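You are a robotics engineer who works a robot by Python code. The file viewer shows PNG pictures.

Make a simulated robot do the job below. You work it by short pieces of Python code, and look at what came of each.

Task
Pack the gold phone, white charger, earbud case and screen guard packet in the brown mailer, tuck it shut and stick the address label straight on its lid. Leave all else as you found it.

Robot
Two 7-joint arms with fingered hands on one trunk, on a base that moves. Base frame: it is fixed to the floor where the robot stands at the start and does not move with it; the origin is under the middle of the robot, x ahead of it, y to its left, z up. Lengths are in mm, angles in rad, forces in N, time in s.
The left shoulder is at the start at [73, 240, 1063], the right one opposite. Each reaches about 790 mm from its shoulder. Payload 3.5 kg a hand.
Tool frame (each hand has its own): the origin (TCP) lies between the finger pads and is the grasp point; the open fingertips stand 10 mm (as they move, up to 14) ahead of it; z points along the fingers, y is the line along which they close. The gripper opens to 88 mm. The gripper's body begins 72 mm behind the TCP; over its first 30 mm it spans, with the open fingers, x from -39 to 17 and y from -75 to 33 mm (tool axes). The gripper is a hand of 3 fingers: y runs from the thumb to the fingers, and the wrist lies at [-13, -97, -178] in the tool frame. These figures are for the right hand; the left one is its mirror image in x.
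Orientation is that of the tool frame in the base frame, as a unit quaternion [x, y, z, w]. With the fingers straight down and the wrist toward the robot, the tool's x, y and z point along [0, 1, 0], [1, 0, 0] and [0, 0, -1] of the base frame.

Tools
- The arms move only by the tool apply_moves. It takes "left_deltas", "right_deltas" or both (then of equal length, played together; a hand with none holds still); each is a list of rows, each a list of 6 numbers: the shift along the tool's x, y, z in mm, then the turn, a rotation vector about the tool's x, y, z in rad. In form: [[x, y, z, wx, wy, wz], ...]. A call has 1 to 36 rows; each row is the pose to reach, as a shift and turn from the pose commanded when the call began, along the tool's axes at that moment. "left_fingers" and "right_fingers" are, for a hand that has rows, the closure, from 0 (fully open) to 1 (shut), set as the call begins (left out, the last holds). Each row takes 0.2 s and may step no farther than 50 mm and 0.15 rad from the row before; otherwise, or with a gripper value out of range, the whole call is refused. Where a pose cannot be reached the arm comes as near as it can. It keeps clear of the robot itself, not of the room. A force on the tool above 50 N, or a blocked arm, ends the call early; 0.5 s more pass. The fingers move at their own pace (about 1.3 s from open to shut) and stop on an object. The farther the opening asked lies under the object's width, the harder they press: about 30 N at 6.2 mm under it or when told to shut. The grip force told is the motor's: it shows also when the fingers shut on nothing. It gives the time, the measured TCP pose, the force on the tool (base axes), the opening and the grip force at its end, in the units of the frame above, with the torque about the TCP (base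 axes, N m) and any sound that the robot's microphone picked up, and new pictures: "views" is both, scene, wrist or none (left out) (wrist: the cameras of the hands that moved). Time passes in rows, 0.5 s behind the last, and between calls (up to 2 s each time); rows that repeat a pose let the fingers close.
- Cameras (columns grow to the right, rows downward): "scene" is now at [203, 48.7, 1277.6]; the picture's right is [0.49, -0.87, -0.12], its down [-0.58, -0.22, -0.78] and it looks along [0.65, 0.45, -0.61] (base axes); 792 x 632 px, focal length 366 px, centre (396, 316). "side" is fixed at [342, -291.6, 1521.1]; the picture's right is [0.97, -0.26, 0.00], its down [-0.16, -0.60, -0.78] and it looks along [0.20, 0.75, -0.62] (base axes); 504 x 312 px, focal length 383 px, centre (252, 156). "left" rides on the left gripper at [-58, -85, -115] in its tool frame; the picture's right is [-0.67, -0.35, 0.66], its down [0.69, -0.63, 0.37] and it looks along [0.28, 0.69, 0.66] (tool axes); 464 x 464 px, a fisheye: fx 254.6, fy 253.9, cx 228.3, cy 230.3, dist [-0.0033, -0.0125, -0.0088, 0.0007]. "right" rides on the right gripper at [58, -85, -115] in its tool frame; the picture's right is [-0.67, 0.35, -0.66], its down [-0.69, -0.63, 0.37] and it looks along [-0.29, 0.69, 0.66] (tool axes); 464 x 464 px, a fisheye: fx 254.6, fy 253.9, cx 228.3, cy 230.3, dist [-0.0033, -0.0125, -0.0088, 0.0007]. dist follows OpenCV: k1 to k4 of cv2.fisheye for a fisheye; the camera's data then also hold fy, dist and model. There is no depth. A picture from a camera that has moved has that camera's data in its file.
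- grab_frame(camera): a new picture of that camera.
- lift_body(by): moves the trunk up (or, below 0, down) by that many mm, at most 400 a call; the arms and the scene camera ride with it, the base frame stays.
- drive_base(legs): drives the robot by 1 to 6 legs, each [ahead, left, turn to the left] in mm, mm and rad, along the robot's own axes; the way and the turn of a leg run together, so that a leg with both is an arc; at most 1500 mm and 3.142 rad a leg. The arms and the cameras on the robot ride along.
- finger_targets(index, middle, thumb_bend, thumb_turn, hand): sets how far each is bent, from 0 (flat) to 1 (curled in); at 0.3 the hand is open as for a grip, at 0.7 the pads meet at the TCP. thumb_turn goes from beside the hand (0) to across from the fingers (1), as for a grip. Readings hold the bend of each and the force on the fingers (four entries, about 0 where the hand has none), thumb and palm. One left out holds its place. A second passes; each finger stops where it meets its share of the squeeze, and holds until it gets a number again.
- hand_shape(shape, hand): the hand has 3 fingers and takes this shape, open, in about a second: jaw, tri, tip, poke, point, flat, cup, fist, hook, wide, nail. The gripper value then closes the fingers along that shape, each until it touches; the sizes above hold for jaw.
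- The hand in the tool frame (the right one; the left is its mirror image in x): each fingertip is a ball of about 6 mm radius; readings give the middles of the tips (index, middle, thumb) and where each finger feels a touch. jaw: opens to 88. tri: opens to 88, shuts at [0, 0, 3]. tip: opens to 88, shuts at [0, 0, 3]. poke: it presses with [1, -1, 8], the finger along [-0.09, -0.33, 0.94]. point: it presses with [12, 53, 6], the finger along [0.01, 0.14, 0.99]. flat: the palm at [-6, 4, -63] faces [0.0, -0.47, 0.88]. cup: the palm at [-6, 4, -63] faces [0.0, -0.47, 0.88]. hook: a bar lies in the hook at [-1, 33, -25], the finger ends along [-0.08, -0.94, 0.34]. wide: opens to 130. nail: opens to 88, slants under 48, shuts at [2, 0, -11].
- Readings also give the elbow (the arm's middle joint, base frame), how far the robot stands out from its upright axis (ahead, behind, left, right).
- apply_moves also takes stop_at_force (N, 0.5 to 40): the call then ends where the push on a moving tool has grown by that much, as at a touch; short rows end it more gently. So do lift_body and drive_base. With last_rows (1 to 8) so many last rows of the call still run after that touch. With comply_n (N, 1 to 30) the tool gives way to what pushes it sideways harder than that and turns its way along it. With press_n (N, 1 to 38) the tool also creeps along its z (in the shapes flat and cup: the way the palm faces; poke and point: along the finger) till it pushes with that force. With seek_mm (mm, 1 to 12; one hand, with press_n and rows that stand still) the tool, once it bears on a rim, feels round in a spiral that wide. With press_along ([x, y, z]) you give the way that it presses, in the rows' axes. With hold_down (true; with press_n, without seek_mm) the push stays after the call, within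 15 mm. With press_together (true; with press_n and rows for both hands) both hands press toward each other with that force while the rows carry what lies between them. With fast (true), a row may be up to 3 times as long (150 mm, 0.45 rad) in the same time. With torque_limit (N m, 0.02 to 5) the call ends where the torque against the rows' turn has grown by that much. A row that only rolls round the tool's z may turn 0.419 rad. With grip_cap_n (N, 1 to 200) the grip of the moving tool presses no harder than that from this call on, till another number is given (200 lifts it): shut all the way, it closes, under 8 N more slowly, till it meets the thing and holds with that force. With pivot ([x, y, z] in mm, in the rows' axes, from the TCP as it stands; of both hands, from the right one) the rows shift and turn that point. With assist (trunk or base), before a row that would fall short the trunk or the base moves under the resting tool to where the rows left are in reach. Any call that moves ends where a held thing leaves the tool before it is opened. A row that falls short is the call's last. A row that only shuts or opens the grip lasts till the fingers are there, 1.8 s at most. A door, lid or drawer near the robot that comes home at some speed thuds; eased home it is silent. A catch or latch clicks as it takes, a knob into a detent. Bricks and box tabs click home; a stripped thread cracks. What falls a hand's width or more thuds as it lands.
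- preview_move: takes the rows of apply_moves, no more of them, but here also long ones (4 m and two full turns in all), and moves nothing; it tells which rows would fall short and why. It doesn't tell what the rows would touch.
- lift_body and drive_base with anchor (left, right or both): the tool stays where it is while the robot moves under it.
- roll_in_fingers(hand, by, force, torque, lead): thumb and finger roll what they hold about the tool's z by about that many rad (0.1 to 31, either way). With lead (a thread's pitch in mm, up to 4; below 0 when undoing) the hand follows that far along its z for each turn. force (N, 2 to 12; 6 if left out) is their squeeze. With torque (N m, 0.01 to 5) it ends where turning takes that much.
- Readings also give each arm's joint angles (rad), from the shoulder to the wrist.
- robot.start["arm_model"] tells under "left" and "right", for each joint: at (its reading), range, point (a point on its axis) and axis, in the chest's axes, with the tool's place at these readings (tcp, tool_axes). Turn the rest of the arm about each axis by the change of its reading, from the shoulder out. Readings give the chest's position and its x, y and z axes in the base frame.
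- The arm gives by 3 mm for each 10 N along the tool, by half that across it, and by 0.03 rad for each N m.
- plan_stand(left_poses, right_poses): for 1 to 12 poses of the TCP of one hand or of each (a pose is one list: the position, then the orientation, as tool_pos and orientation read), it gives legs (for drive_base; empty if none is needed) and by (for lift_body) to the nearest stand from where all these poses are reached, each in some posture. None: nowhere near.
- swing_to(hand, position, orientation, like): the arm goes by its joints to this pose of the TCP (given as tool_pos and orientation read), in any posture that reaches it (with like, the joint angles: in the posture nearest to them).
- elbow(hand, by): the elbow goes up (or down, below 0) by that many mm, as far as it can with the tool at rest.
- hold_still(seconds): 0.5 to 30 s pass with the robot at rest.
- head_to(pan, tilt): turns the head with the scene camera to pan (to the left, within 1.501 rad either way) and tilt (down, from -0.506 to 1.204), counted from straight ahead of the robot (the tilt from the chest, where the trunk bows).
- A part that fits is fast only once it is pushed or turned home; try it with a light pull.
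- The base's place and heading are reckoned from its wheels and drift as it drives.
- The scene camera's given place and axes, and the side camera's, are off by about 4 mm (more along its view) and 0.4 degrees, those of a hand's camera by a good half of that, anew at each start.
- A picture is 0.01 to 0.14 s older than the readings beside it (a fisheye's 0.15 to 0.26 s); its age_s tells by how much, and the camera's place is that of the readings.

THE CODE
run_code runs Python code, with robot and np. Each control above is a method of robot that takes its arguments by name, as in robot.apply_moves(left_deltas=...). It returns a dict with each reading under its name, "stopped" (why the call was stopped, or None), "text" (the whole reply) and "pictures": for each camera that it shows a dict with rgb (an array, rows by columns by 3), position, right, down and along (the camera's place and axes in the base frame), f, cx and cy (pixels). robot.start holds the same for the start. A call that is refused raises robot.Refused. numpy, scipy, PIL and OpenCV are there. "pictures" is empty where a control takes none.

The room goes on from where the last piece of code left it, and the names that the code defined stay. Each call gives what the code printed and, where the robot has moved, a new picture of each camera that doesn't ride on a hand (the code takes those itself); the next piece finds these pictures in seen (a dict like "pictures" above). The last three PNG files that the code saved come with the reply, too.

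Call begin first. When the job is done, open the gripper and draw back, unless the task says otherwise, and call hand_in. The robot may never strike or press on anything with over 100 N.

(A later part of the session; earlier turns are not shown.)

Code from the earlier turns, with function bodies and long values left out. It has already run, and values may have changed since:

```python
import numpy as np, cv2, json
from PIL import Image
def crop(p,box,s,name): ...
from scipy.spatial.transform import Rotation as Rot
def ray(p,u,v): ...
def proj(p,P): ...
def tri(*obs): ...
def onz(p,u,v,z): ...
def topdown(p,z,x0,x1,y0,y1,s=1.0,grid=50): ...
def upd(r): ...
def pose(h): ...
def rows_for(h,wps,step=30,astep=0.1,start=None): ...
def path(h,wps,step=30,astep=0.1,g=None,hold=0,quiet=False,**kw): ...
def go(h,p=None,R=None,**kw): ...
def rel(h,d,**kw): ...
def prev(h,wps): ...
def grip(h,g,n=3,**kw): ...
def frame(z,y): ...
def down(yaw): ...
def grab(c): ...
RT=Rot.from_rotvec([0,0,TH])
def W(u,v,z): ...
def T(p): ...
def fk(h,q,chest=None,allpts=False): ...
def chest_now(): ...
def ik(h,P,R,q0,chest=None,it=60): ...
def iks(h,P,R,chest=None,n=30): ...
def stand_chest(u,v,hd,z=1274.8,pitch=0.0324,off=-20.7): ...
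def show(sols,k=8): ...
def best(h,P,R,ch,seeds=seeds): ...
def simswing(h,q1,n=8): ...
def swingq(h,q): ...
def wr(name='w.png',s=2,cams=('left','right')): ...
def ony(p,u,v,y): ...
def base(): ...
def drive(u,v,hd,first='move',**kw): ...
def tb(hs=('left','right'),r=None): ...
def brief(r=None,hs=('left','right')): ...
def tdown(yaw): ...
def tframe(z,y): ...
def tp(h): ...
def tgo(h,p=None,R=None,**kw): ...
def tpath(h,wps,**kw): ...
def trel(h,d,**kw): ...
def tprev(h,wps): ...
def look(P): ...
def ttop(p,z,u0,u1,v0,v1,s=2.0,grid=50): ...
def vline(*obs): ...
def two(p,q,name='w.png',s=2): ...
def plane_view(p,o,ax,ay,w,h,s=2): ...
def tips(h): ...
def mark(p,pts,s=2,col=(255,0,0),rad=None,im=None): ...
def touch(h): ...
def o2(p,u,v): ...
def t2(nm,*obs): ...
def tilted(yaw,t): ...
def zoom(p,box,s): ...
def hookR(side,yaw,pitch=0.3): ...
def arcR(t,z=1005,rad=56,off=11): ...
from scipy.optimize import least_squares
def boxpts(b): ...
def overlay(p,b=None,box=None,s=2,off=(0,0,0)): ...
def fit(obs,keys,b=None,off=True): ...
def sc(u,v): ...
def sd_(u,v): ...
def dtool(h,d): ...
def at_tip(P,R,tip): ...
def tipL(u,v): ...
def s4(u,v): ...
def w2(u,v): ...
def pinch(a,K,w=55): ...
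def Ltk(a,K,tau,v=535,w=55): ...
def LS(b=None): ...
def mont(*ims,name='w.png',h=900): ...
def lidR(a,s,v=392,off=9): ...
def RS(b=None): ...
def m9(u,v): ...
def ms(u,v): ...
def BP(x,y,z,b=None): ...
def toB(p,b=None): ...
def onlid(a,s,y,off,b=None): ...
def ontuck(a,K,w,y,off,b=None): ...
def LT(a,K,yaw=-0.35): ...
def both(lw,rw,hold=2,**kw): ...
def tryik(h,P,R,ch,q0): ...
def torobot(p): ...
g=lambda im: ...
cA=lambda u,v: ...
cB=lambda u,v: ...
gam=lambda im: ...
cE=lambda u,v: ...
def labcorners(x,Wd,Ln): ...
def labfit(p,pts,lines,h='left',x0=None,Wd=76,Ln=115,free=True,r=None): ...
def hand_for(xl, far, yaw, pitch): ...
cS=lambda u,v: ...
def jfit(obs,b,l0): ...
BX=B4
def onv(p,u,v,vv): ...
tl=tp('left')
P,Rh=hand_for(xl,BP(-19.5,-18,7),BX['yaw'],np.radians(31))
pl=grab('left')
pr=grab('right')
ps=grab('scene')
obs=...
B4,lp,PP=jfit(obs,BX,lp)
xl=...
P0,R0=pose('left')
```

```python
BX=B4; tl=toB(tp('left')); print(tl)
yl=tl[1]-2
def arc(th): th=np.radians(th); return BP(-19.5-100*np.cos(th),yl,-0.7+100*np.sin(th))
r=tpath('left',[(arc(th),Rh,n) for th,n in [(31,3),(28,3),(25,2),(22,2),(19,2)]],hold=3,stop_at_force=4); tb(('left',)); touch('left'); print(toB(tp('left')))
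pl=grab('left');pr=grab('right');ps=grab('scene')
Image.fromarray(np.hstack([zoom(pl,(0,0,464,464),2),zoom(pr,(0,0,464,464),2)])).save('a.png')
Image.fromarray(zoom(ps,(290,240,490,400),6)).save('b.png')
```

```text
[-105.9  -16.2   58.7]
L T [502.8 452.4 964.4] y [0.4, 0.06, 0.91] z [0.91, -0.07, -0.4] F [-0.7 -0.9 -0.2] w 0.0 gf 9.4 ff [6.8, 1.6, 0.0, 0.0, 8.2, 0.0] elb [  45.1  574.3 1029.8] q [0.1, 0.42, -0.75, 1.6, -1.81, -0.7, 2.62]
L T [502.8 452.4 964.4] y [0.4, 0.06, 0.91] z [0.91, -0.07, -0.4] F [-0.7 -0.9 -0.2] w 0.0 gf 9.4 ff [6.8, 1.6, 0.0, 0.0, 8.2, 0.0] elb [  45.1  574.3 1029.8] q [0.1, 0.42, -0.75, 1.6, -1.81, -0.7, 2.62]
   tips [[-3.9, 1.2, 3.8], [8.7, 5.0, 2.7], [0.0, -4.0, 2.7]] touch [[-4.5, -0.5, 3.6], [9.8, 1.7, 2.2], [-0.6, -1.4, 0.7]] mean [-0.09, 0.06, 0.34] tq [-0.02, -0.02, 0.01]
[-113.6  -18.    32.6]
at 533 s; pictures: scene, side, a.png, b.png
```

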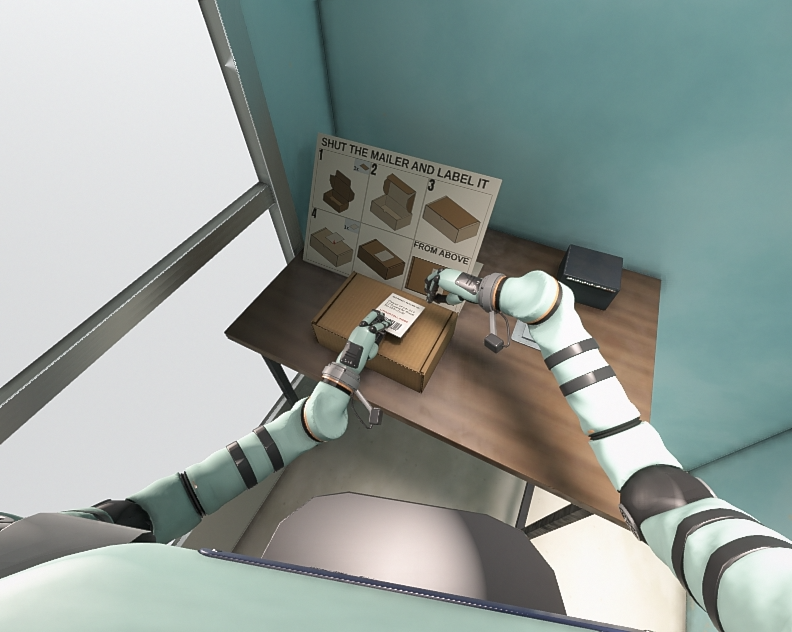

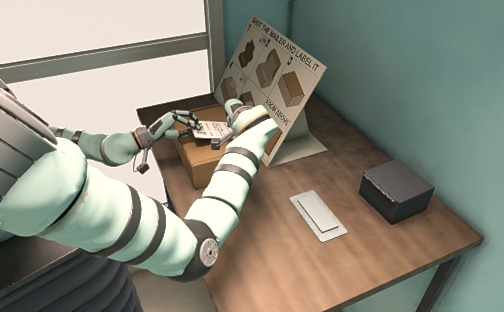

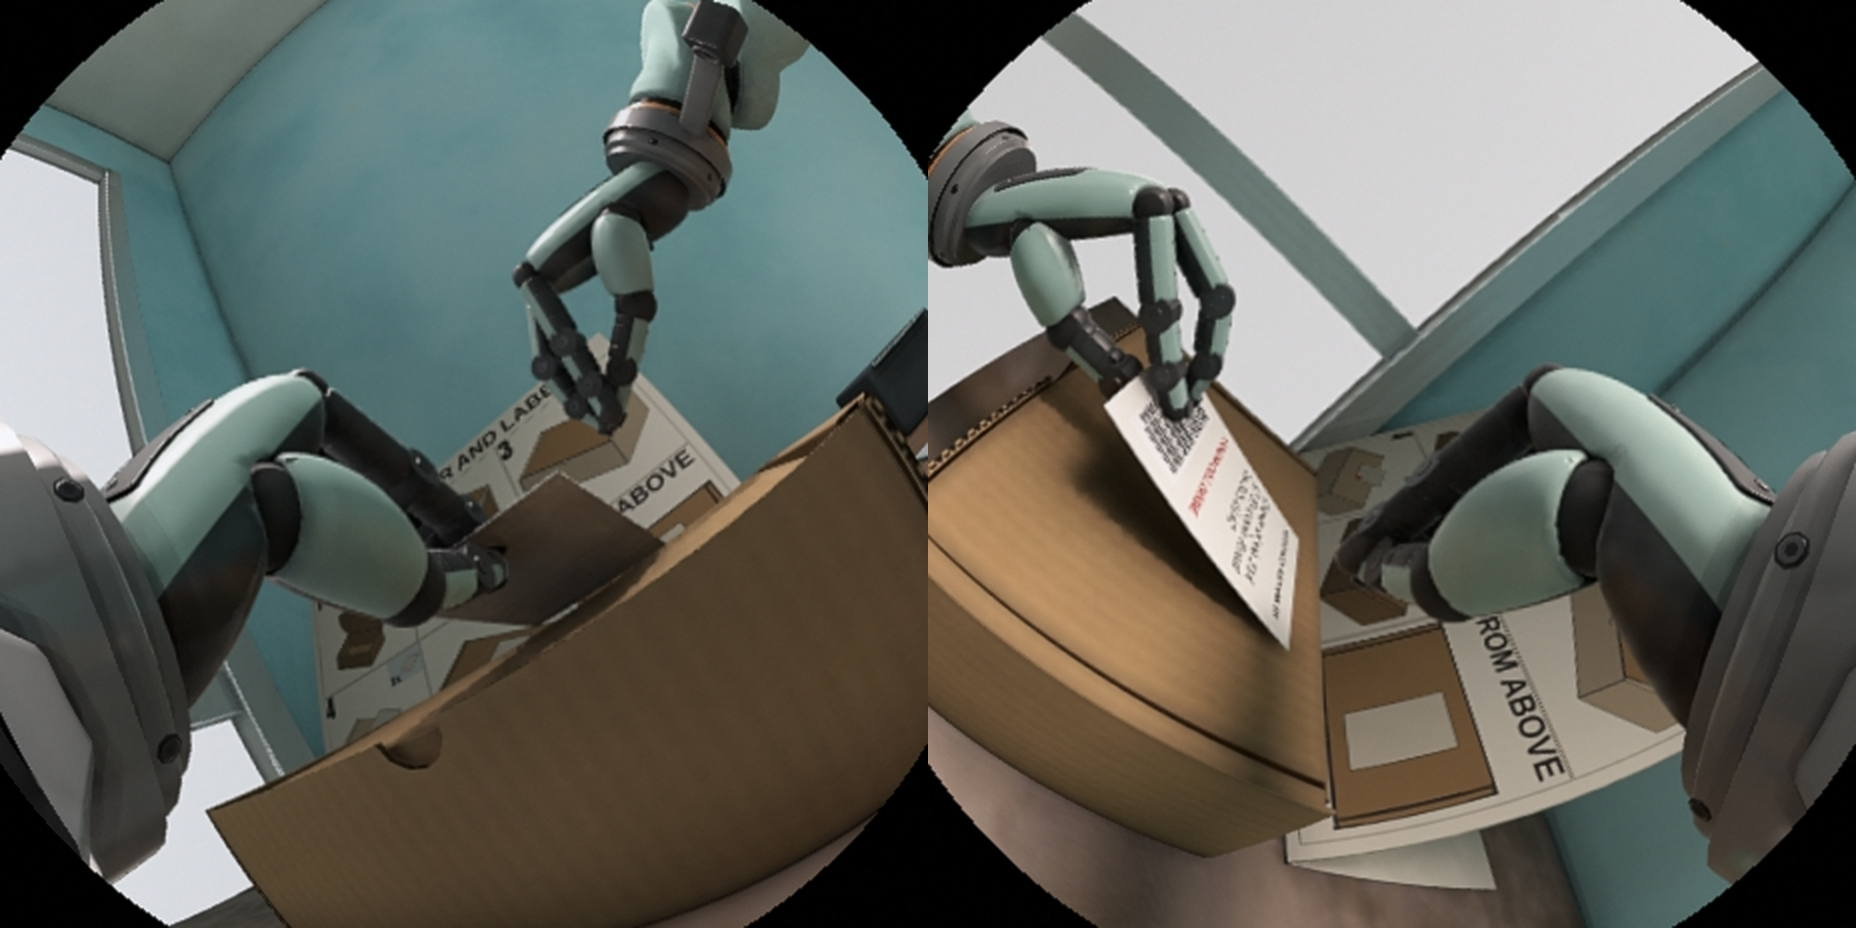

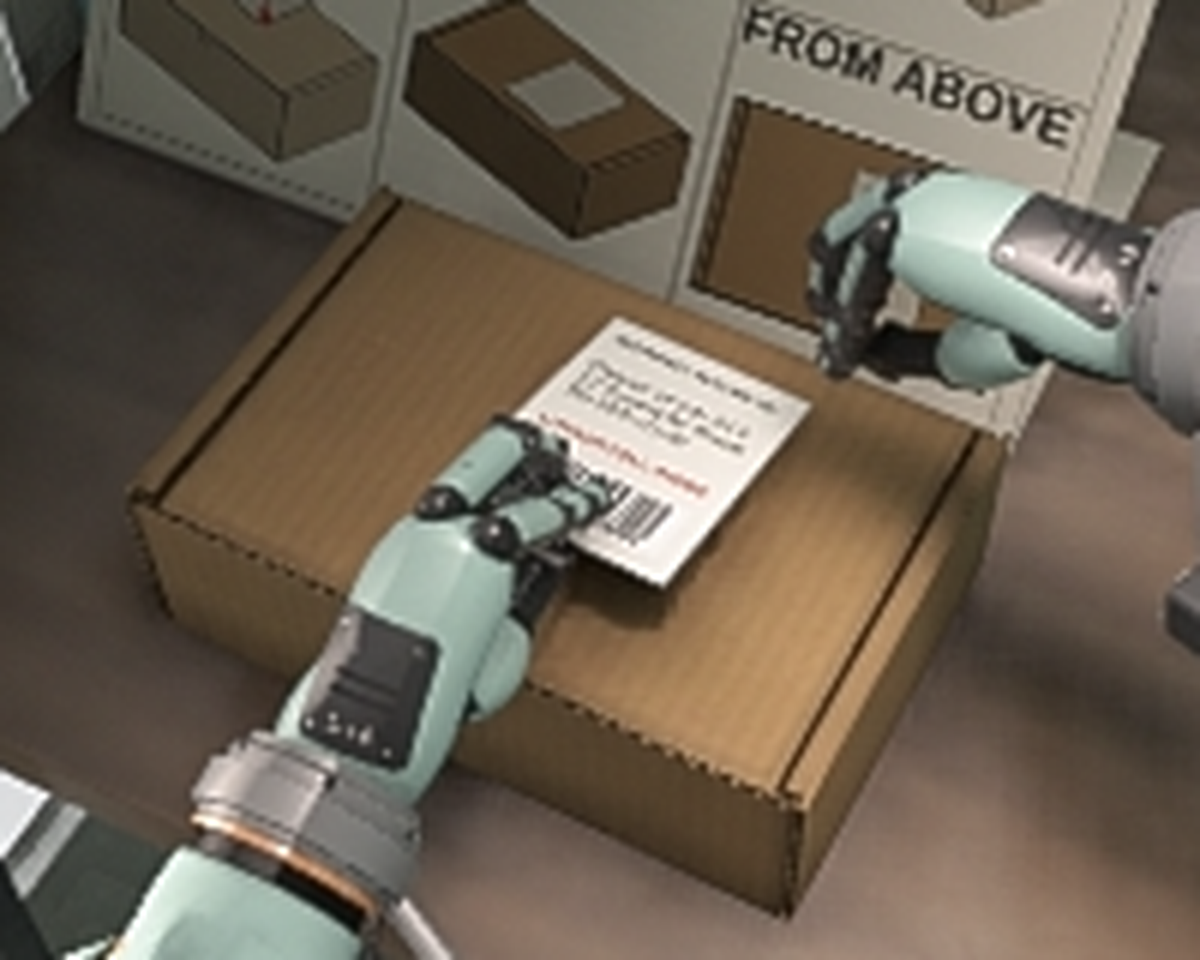

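```python
boxobs_s=lambda ps:[(ps,'FL',*cS(124,494)),(ps,'FR',*cS(803,808)),(ps,'FRb',*cS(792,917)),(ps,'BR',*cS(1004,444)),(ps,'BL',*cS(385,188))]
obs=[(pl,'FL',*w2(208,811)),(pl,'FR',*w2(868,396)),(pl,'lNR',*w2(559,473)),(pl,'lFR',*w2(664,545)),(pl,'lFL',*w2(541,624)),(pl,('lFL','lNL'),*w2(445,618)),(pl,('lNR','lNL'),*w2(485,522)),
     (pr,'BR',*w2(1330,812)),(pr,'BRb',*w2(1210,857)),(pr,('FL','FR'),*w2(1100,341)),(pr,'lFR',*w2(1287,651)),(pr,'lNR',*w2(1104,404)),(pr,'lFL',*w2(1298,541)),
     (ps,'lNR',*cS(664,588)),(ps,'lFR',*cS(813,404)),(ps,'lFL',*cS(616,316))]+boxobs_s(ps)
B4,lp,PP=jfit(obs,BX,lp); print({k:np.round(toB(PP[k],B4),1).tolist() for k in ('lFR','lFL','lNR','lNL')})
```

```text
box [617.805, 468.223, -0.029, 931.07] label far mid [-18.4, -22.3, 2.4] yaw,pitch,roll deg [-0.8, 17.4, 2.8] len 114.2 rms 1.0 offs [ 1.   2.9 -0.3 -0.9 -3.   0.3 -1.9  3.6  0.1]
{'lFR': [-19.5, -59.7, 0.6], 'lFL': [-17.4, 15.2, 4.1], 'lNR': [-128.5, -58.2, 34.8], 'lNL': [-126.4, 16.7, 38.3]}
at 533 s; pictures: none, as the robot has not moved
```

```python
Rh2=RT*Rot.from_rotvec([0,0,0.012])*Rot.from_rotvec([-0.04,0,0])*RT.inv()*Rh
r=tpath('left',[(arc(th)+np.array([0,-0.7,0]),Rh2,n) for th,n in [(15,3),(12,3)]],hold=2,stop_at_force=4); touch('left'); print(toB(tp('left')))
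RL2=tilted(1.4,0.55)
r=tpath('right',[(BP(-30,-23,40),RL2),(BP(-30,-22,20),RL2)],step=10,hold=2,stop_at_force=4); print(toB(tp('right')))
pl=grab('left');pr=grab('right');ps=grab('scene')
Image.fromarray(np.hstack([zoom(pl,(0,0,464,464),2),zoom(pr,(0,0,464,464),2)])).save('a.png')
Image.fromarray(zoom(ps,(290,240,490,400),6)).save('b.png')
```

```text
L T [499.6 450.1 949.5] y [0.4, 0.11, 0.91] z [0.92, -0.07, -0.4] F [-0.1 -0.5  0.4] w 0.0 gf 9.7 ff [7.0, 1.8, 0.0, 0.0, 8.5, 0.0] elb [  47.1  569.5 1027.5] q [0.09, 0.4, -0.77, 1.55, -1.82, -0.75, 2.7]
   tips [[-3.9, 1.2, 3.8], [9.0, 4.6, 2.6], [0.3, -6.5, 1.3]] touch [[-3.8, -0.9, 3.6], [9.9, 1.0, 3.3], [0.0, -2.8, 1.0]] mean [0.13, 0.07, 0.47] tq [0.01, -0.07, 0.0]
[-116.8  -20.4   17.7]
R T [586.4 445.3 953.4] y [0.15, 0.84, 0.53] z [0.09, 0.52, -0.85] F [ 0.   0.3 -1.1] w 0.1 gf 11.9 ff [0.1, 0.0, 0.0, 0.0, 0.0, 0.1] elb [ 365.2   65.9 1081.8] q [0.64, 0.11, -0.47, 1.09, -2.01, 0.77, 1.89]
[-29.9 -22.6  21.6]
at 542 s; pictures: scene, side, a.png, b.png
```

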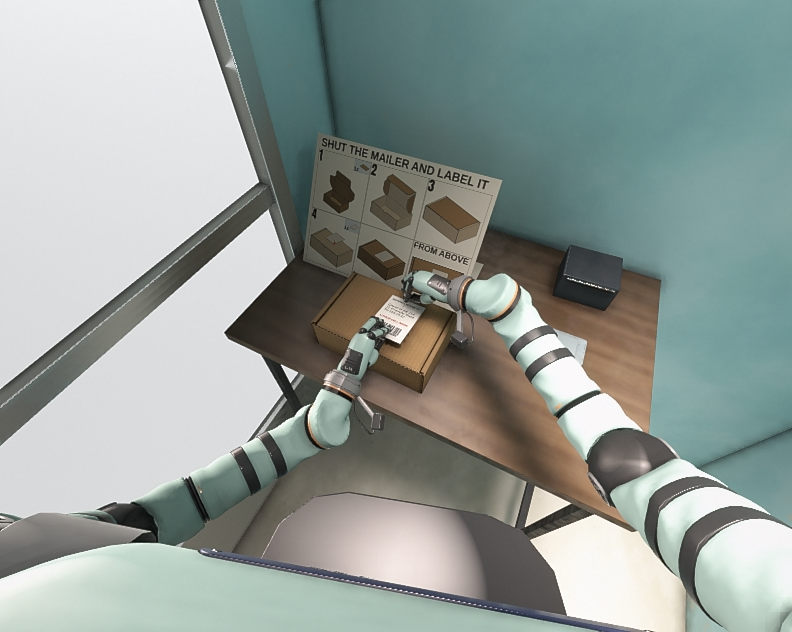

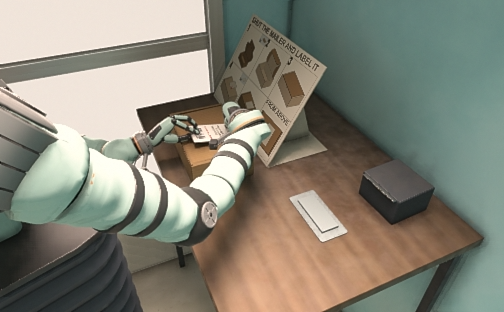

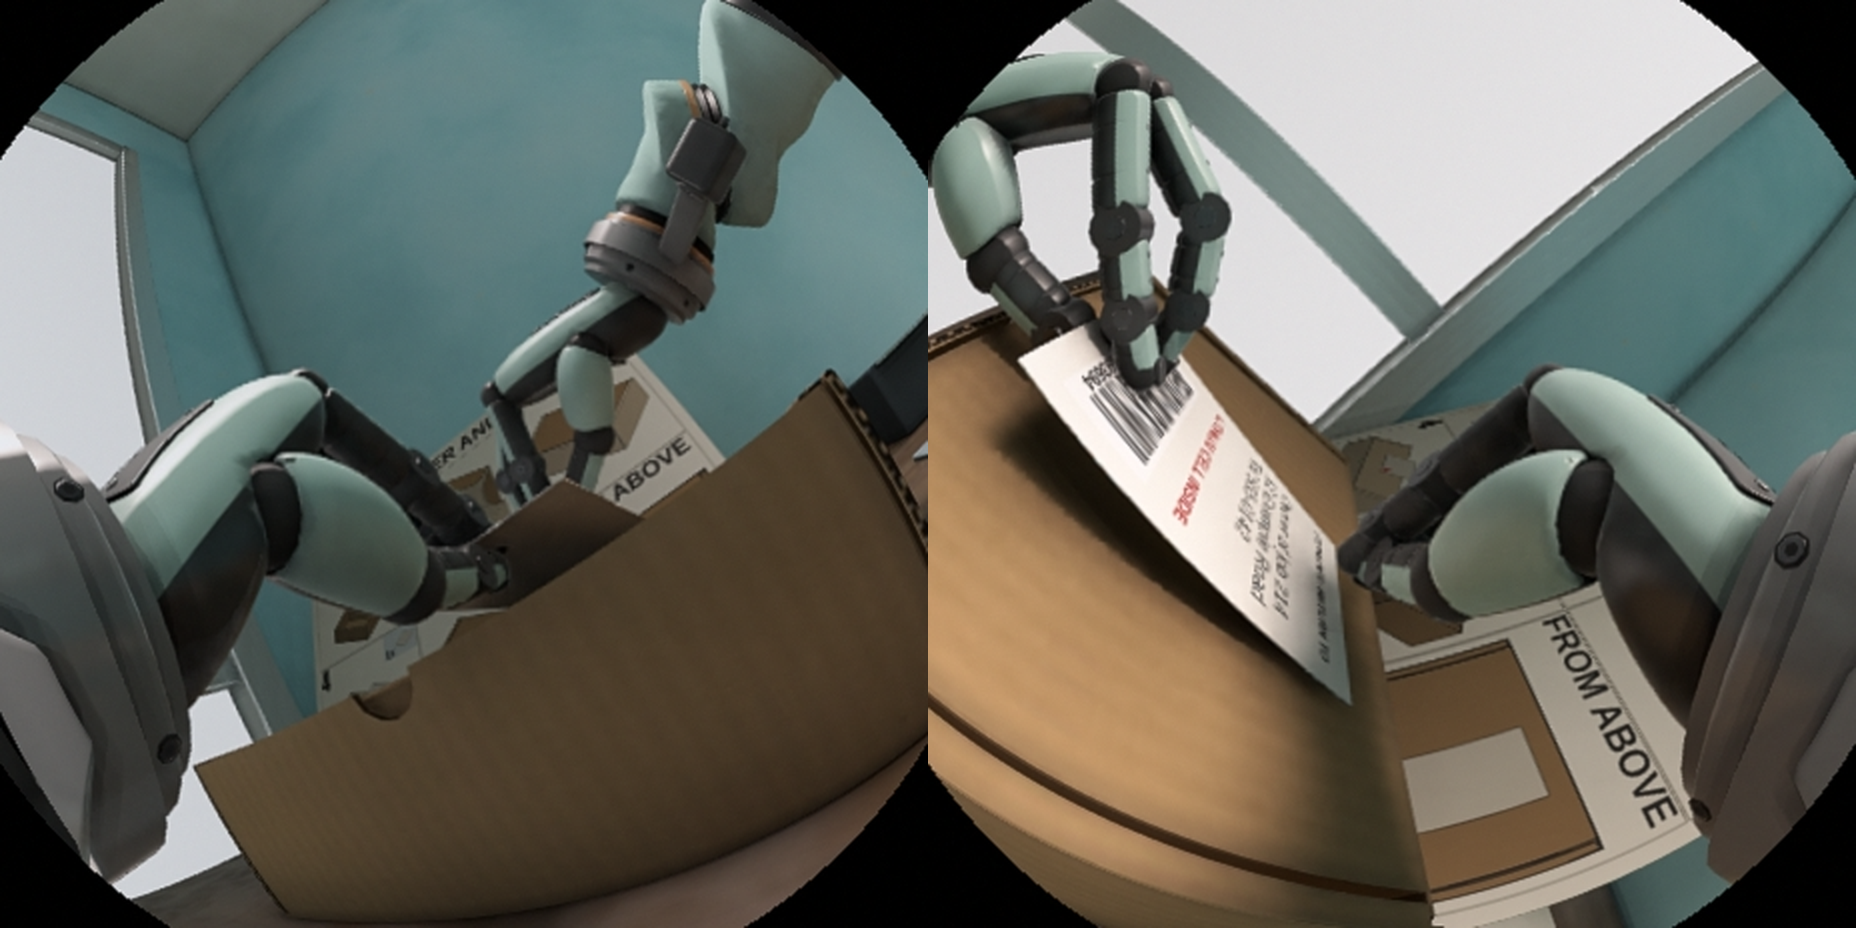

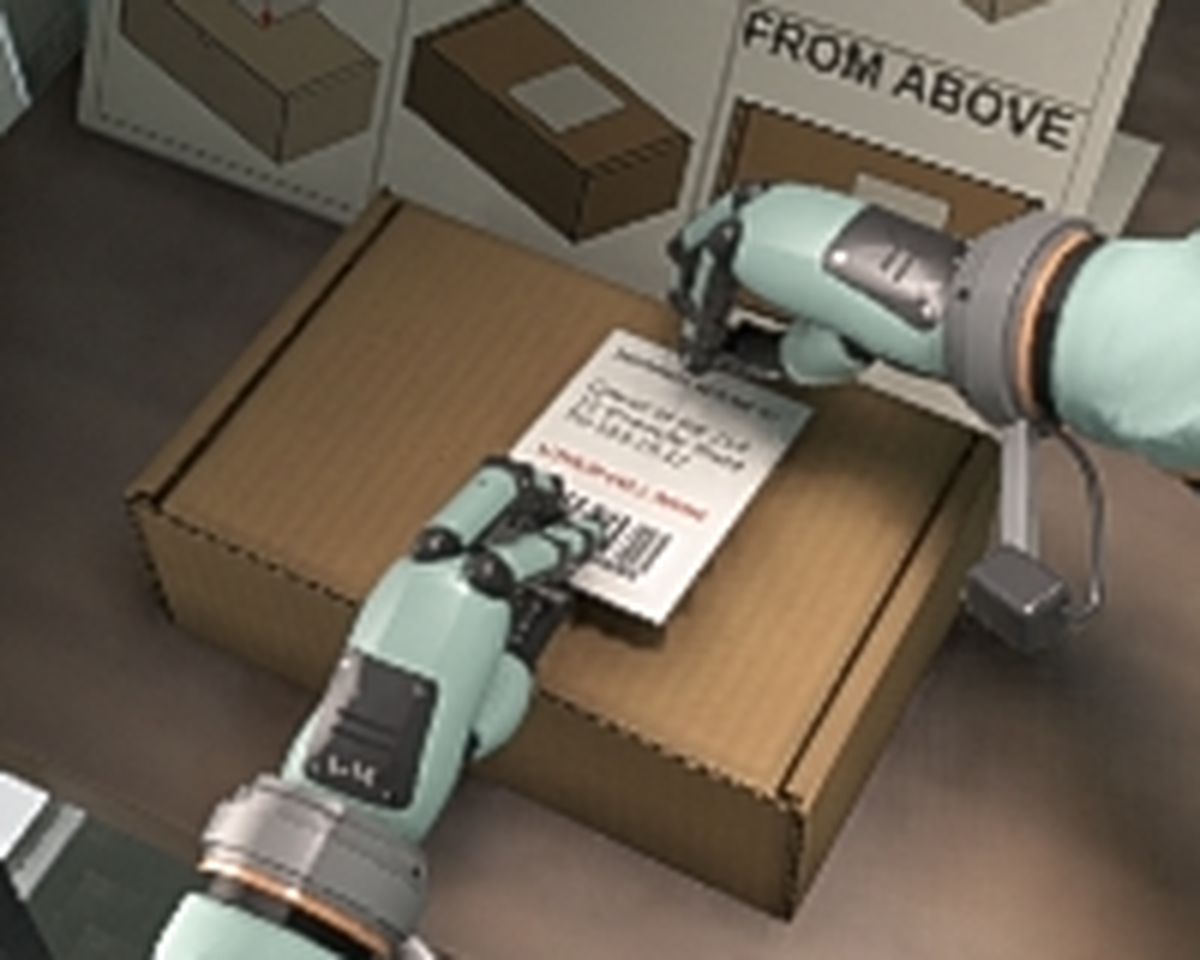

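```python
boxobs_s=lambda ps:[(ps,'FL',*cS(125,496)),(ps,'FR',*cS(804,810)),(ps,'FRb',*cS(792,919)),(ps,'BL',*cS(386,190))]
obs=[(pl,'FL',*w2(195,767)),(pl,'FR',*w2(832,371)),(pl,'lNR',*w2(565,479)),(pl,('lFR','lNR'),*w2(642,518)),(pl,('lFL','lNL'),*w2(505,606)),(pl,('lNR','lNL'),*w2(485,530)),
     (pr,('BL','BR'),*w2(1427,890)),(pr,('FL','FR'),*w2(940,336)),(pr,('FL','FR'),*w2(1095,277)),(pr,'lFR',*w2(1352,707)),(pr,'lNR',*w2(1018,358)),(pr,('lFL','lNL'),*w2(1260,455)),
     (ps,'lNR',*cS(661,627)),(ps,'lFR',*cS(815,410)),(ps,'lFL',*cS(614,329)),(ps,('lFL','lNL'),*cS(513,455))]+boxobs_s(ps)
B5,lp,PP=jfit(obs,BX,lp); print({k:np.round(toB(PP[k],B5),1).tolist() for k in ('lFR','lFL','lNR','lNL')})
```

```text
box [616.195, 467.087, -0.036, 931.276] label far mid [-16.7, -22.5, 0.2] yaw,pitch,roll deg [0.1, 10.7, 1.1] len 115.2 rms 0.53 offs [ 0.4  1.  -0.5 -0.4 -1.2  0.5 -0.4  4.3 -0.7]
{'lFR': [-16.7, -60.0, -0.5], 'lFL': [-16.7, 15.0, 0.9], 'lNR': [-129.9, -60.3, 20.9], 'lNL': [-129.8, 14.7, 22.3]}
at 542 s; pictures: none, as the robot has not moved
```

```python
BX=B5
r=tpath('right',[(BP(-27,-22,14),RL2)],step=3,hold=1,stop_at_force=2); print(toB(tp('right')))
r=upd(robot.apply_moves(right_deltas=[[0]*6]*10,press_n=4,press_along=[float(x) for x in dtool('right',(0,0,-1))],hold_down=True)); tb(); touch('right'); touch('left'); print(toB(tp('right')))
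pr=grab('right');ps=grab('scene')
mont(zoom(pr,(0,100,300,400),3),zoom(ps,(320,250,460,390),6),name='a.png')
```

```text
R T [588.5 445.9 946. ] y [0.15, 0.84, 0.53] z [0.1, 0.52, -0.85] F [0.5 0.5 1. ] w 0.1 gf 11.8 ff [0.0, 0.0, 0.0, 0.0, 0.0, 0.1] elb [ 364.2   65.2 1079.2] q [0.64, 0.1, -0.46, 1.05, -1.98, 0.77, 1.84]
[-26.9 -22.2  14.7]
L T [499.4 450.3 949.1] y [0.4, 0.11, 0.91] z [0.92, -0.07, -0.4] F [-0.2  0.1 -0.4] w 0.0 gf 9.8 ff [7.2, 1.4, 0.1, 0.1, 8.3, 0.0] elb [  48.3  570.1 1027.6] q [0.09, 0.4, -0.77, 1.54, -1.82, -0.76, 2.7]
R T [588.6 447.5 941.5] y [0.15, 0.84, 0.53] z [0.1, 0.52, -0.85] F [2.1 0.3 2.8] w 0.1 gf 5.1 ff [0.1, 0.0, 0.0, 0.1, 0.0, 0.0] elb [ 367.    72.  1081.6] q [0.64, 0.09, -0.46, 1.03, -1.96, 0.76, 1.81]
   tips [[6.2, -2.6, 1.6], [-8.9, 3.4, 3.8], [-2.7, -0.8, 0.7]] touch None mean [0.85, 0.5, 2.8] tq [-0.03, -0.02, -0.02]
   tips [[-3.9, 1.2, 3.8], [9.2, 4.6, 2.9], [0.3, -6.5, 1.3]] touch [[-3.5, -0.8, 3.7], [10.2, 0.9, 2.5], [0.0, -1.6, 1.0]] mean [-0.36, 0.11, 0.27] tq [-0.02, -0.05, 0.03]
[-26.8 -20.6  10.2]
at 547 s; pictures: scene, side, a.png
```

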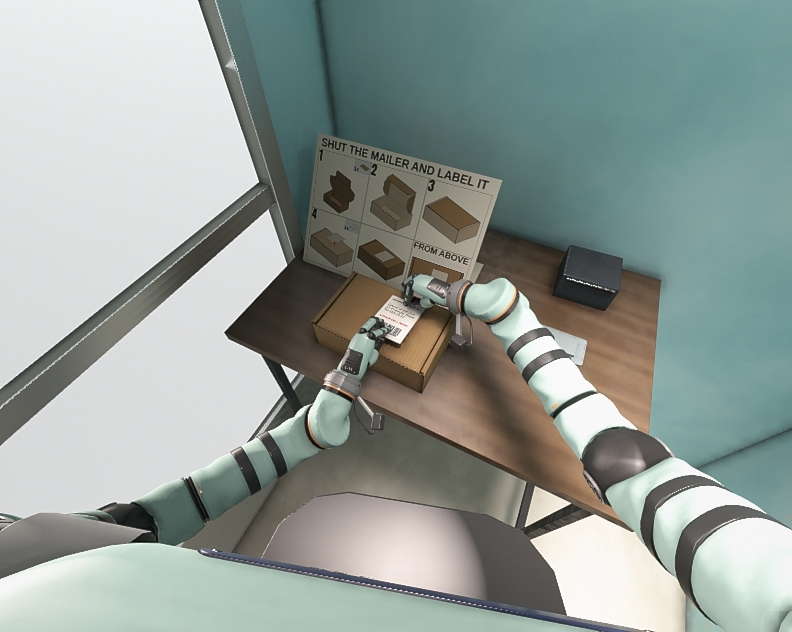

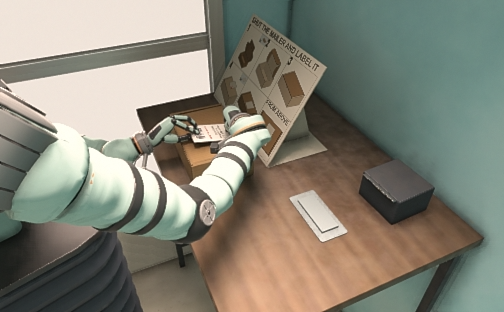

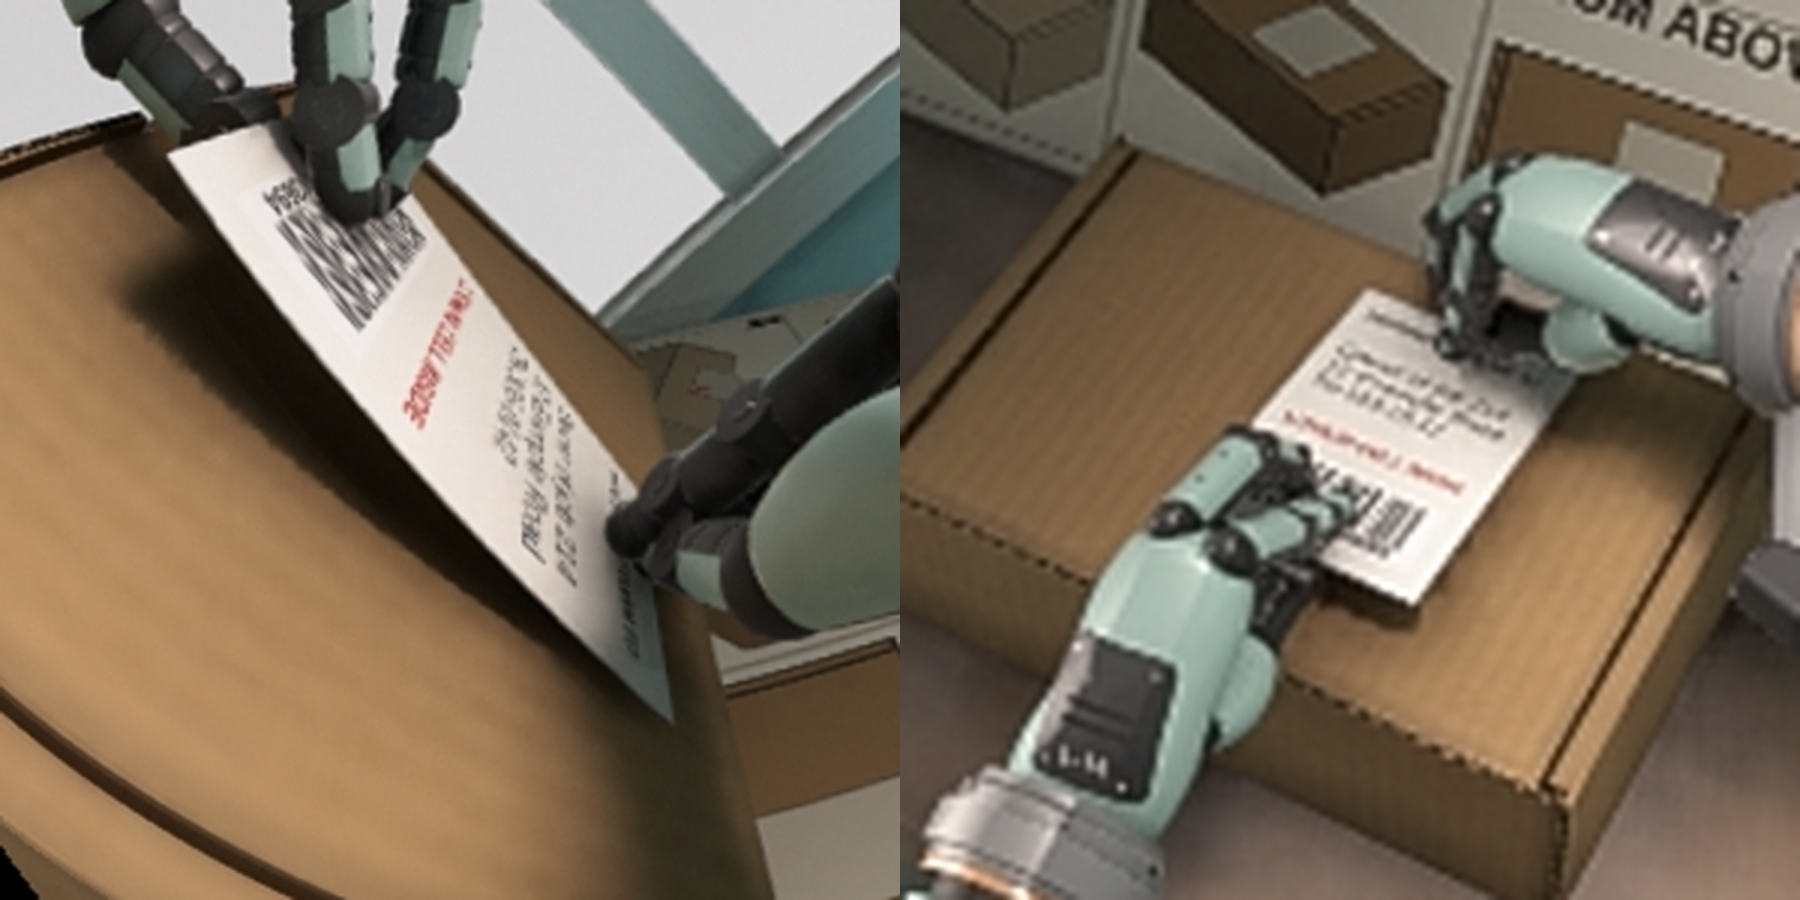

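```python
r=upd(robot.finger_targets(index=0.55,middle=0.55,hand='left')); tb(); touch('left'); print(np.array([toB(t) for t in tips('left')]))
pr0=grab('right')
p0=tp('left'); Rn=pose('left')[1]
d=Rot.from_rotvec([0,0,BX['yaw']]).apply([-1,0,0])
r=tpath('left',[(p0+d*8,Rh2,4),(p0+d*26,Rh2,10)],hold=3,stop_at_force=4); tb(); touch('right'); print(toB(tp('right')))
pr=grab('right');ps=grab('scene')
mont(zoom(pr0,(0,100,300,400),3),zoom(pr,(0,100,300,400),3),name='a.png')
Image.fromarray(zoom(ps,(290,240,490,400),6)).save('b.png')
```

```text
L T [499.5 450.3 949. ] y [0.4, 0.11, 0.91] z [0.91, -0.07, -0.4] F [-0.3 -0.2 -0.8] w 4.2 gf 0.5 ff [0.0, 0.0, 0.0, 0.0, 0.4, 0.0] elb [  45.6  572.5 1027.7] q [0.09, 0.4, -0.77, 1.54, -1.82, -0.76, 2.7]
R T [588.6 447.5 941.6] y [0.15, 0.84, 0.53] z [0.1, 0.52, -0.85] F [2.  0.8 3.7] w 0.1 gf 4.5 ff [0.0, 0.0, 0.0, 0.1, 0.1, 0.0] elb [ 367.    72.  1081.6] q [0.64, 0.09, -0.46, 1.03, -1.96, 0.76, 1.81]
   tips [[-3.8, 12.5, 5.6], [8.9, 18.4, 3.2], [1.4, -6.3, 2.7]] touch [None, None, [-0.2, -0.5, 1.0]] mean [-0.44, -0.16, -0.32] tq [-0.01, 0.04, -0.01]
[[-105.8  -23.4   27.3]
 [-105.8   -9.9   31.9]
 [-116.   -20.5   10.7]]
L T [472.8 451.4 950.4] y [0.4, 0.1, 0.91] z [0.92, -0.06, -0.39] F [-0.5  0.8 -0.5] w 5.1 gf 0.1 ff [0.0, 0.1, 0.1, 0.0, 0.1, 0.0] elb [  24.2  574.6 1030.6] q [0.03, 0.44, -0.78, 1.61, -1.83, -0.78, 2.69]
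L T [472.8 451.4 950.4] y [0.4, 0.1, 0.91] z [0.92, -0.06, -0.39] F [-0.5  0.8 -0.5] w 5.1 gf 0.1 ff [0.0, 0.1, 0.1, 0.0, 0.1, 0.0] elb [  24.2  574.6 1030.6] q [0.03, 0.44, -0.78, 1.61, -1.83, -0.78, 2.69]
R T [588.2 445.9 938.9] y [0.15, 0.84, 0.53] z [0.1, 0.52, -0.85] F [-0.7 -1.3  3.8] w 0.1 gf 4.9 ff [0.1, 0.1, 0.0, 0.0, 0.0, 0.0] elb [ 365.2   72.9 1083. ] q [0.64, 0.09, -0.46, 1.02, -1.95, 0.76, 1.8]
   tips [[4.3, -2.0, 2.1], [-10.0, 3.8, 3.4], [-2.4, 1.2, -0.2]] touch None mean [-0.01, -1.0, 2.69] tq [0.0, -0.04, 0.06]
[-27.2 -22.2   7.6]
at 552 s; pictures: scene, side, a.png, b.png
```

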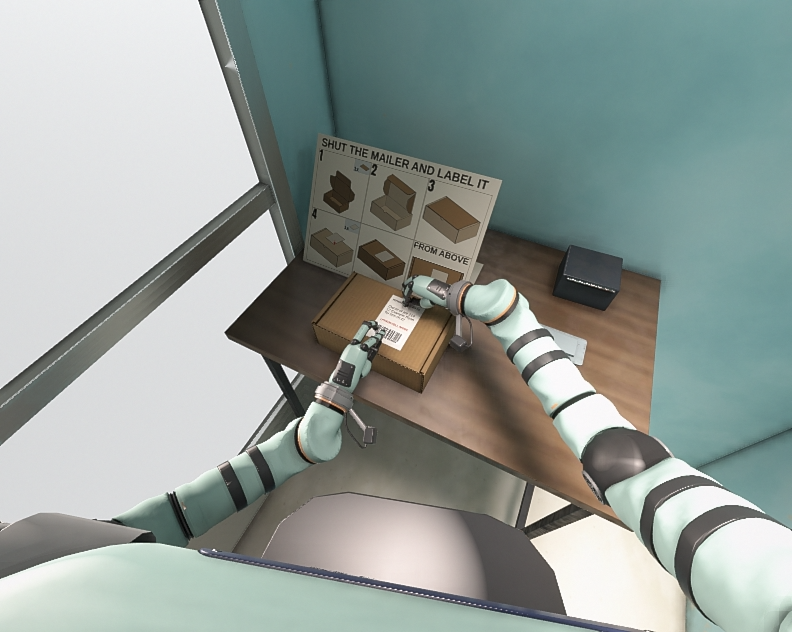

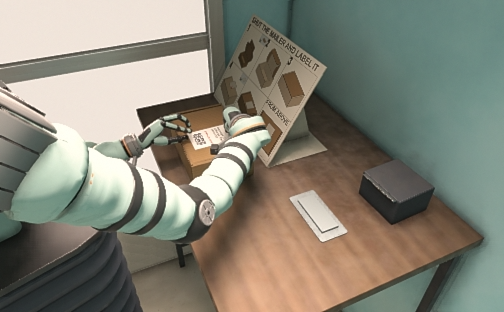

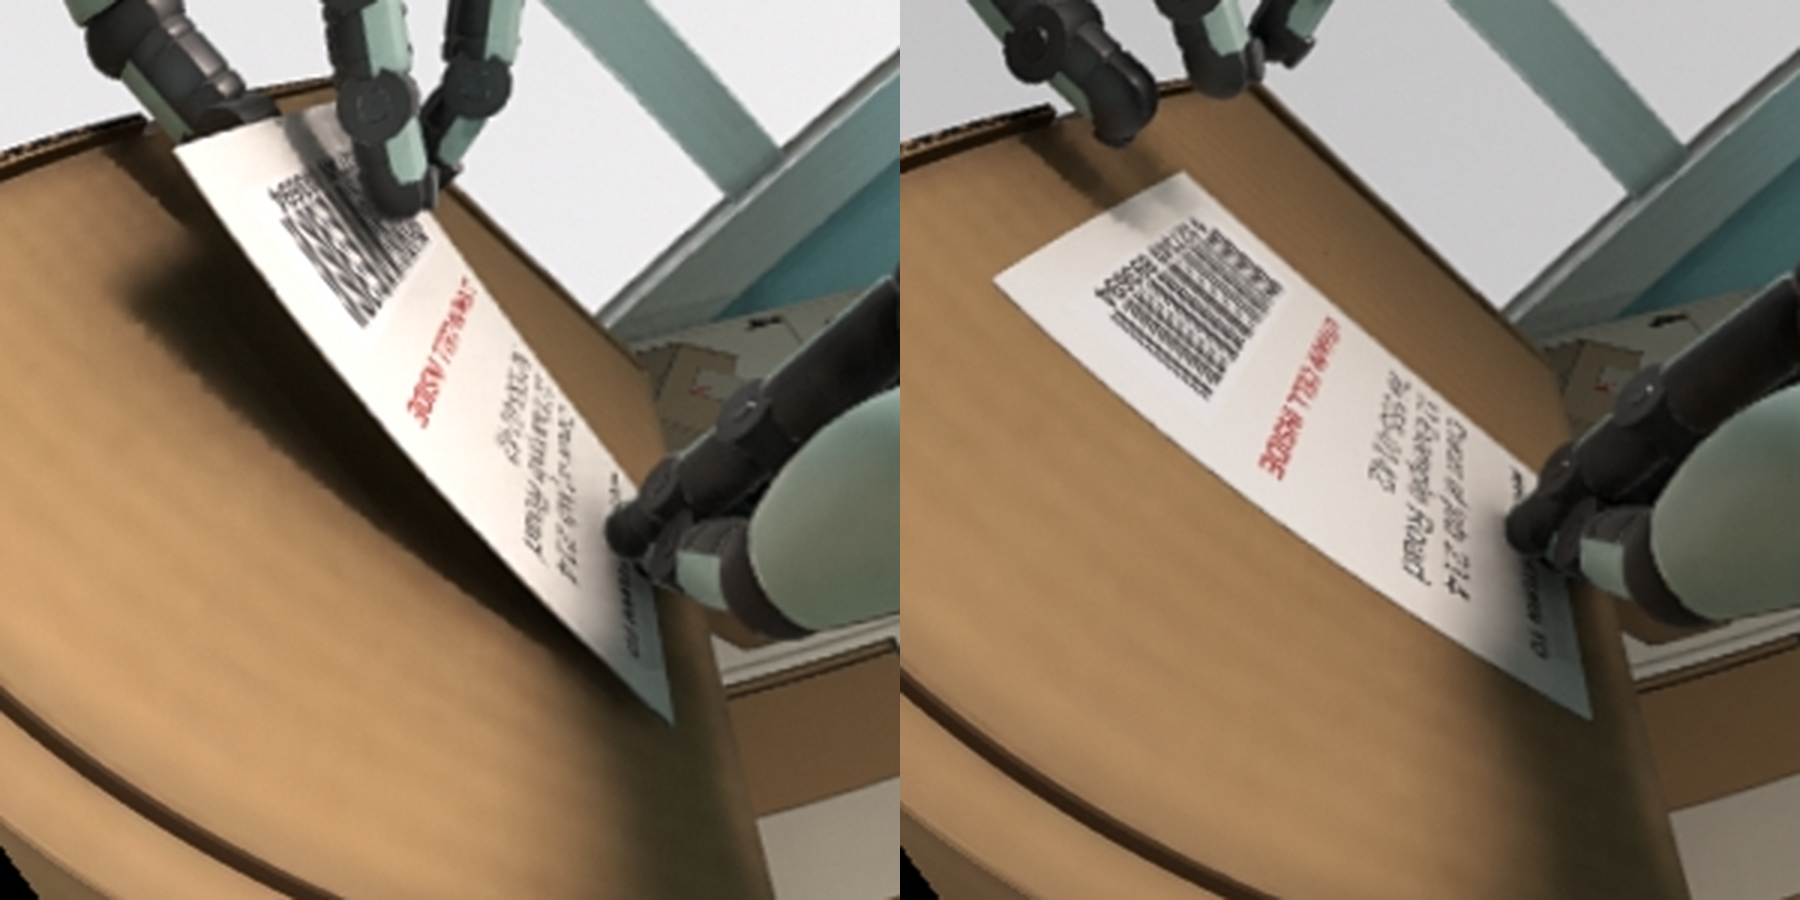

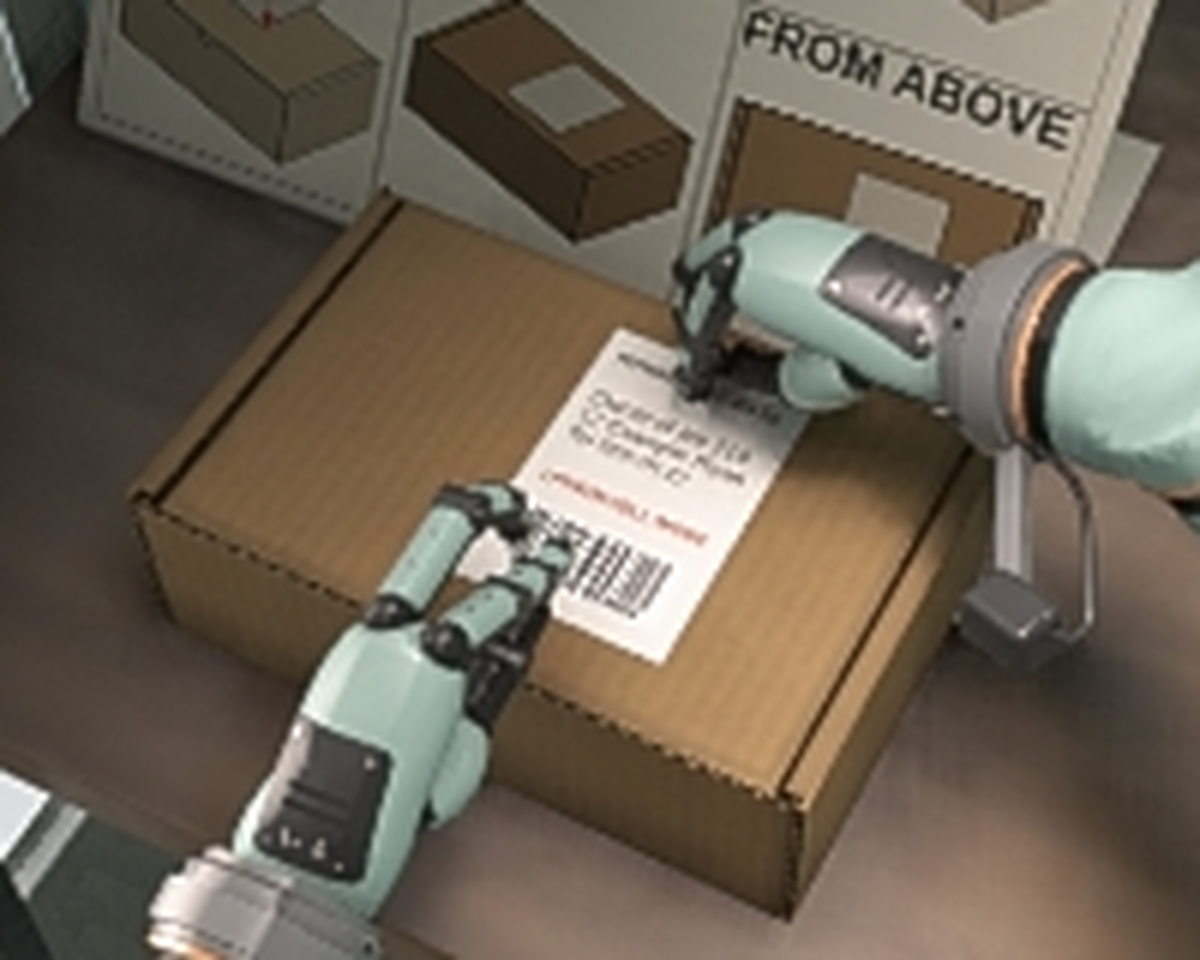

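```python
RLp=tilted(-0.2,0.6)
r=tpath('left',[(BP(-150,-20,45),Rh2),(BP(-150,10,90),RLp)],step=15,hold=2)
r=grip('left',1.0,n=4,grip_cap_n=12)
pl=grab('left');pr=grab('right');ps=grab('scene')
Image.fromarray(np.hstack([zoom(pl,(0,0,464,464),2),zoom(pr,(0,0,464,464),2)])).save('a.png')
Image.fromarray(zoom(ps,(290,240,490,400),6)).save('b.png')
```

```text
L T [ 466.5  482.1 1021.4] y [0.81, -0.17, 0.56] z [0.55, -0.12, -0.83] F [0.4 0.4 0.4] w 12.8 gf 0.1 ff [0.0, 0.0, 0.0, 0.0, 0.1, 0.0] elb [  75.1  718.  1149.2] q [0.39, 0.98, -0.89, 2.16, -0.0, -0.73, 1.37]
L T [ 466.5  482.2 1021.4] y [0.81, -0.17, 0.56] z [0.55, -0.12, -0.83] F [-1.   0.8  0.6] w 0.0 gf 0.0 ff [0.0, 0.0, 0.1, 0.0, 0.1, 0.0] elb [  75.1  718.  1149.2] q [0.39, 0.98, -0.89, 2.16, -0.0, -0.73, 1.37]
at 557 s; pictures: scene, side, a.png, b.png
```

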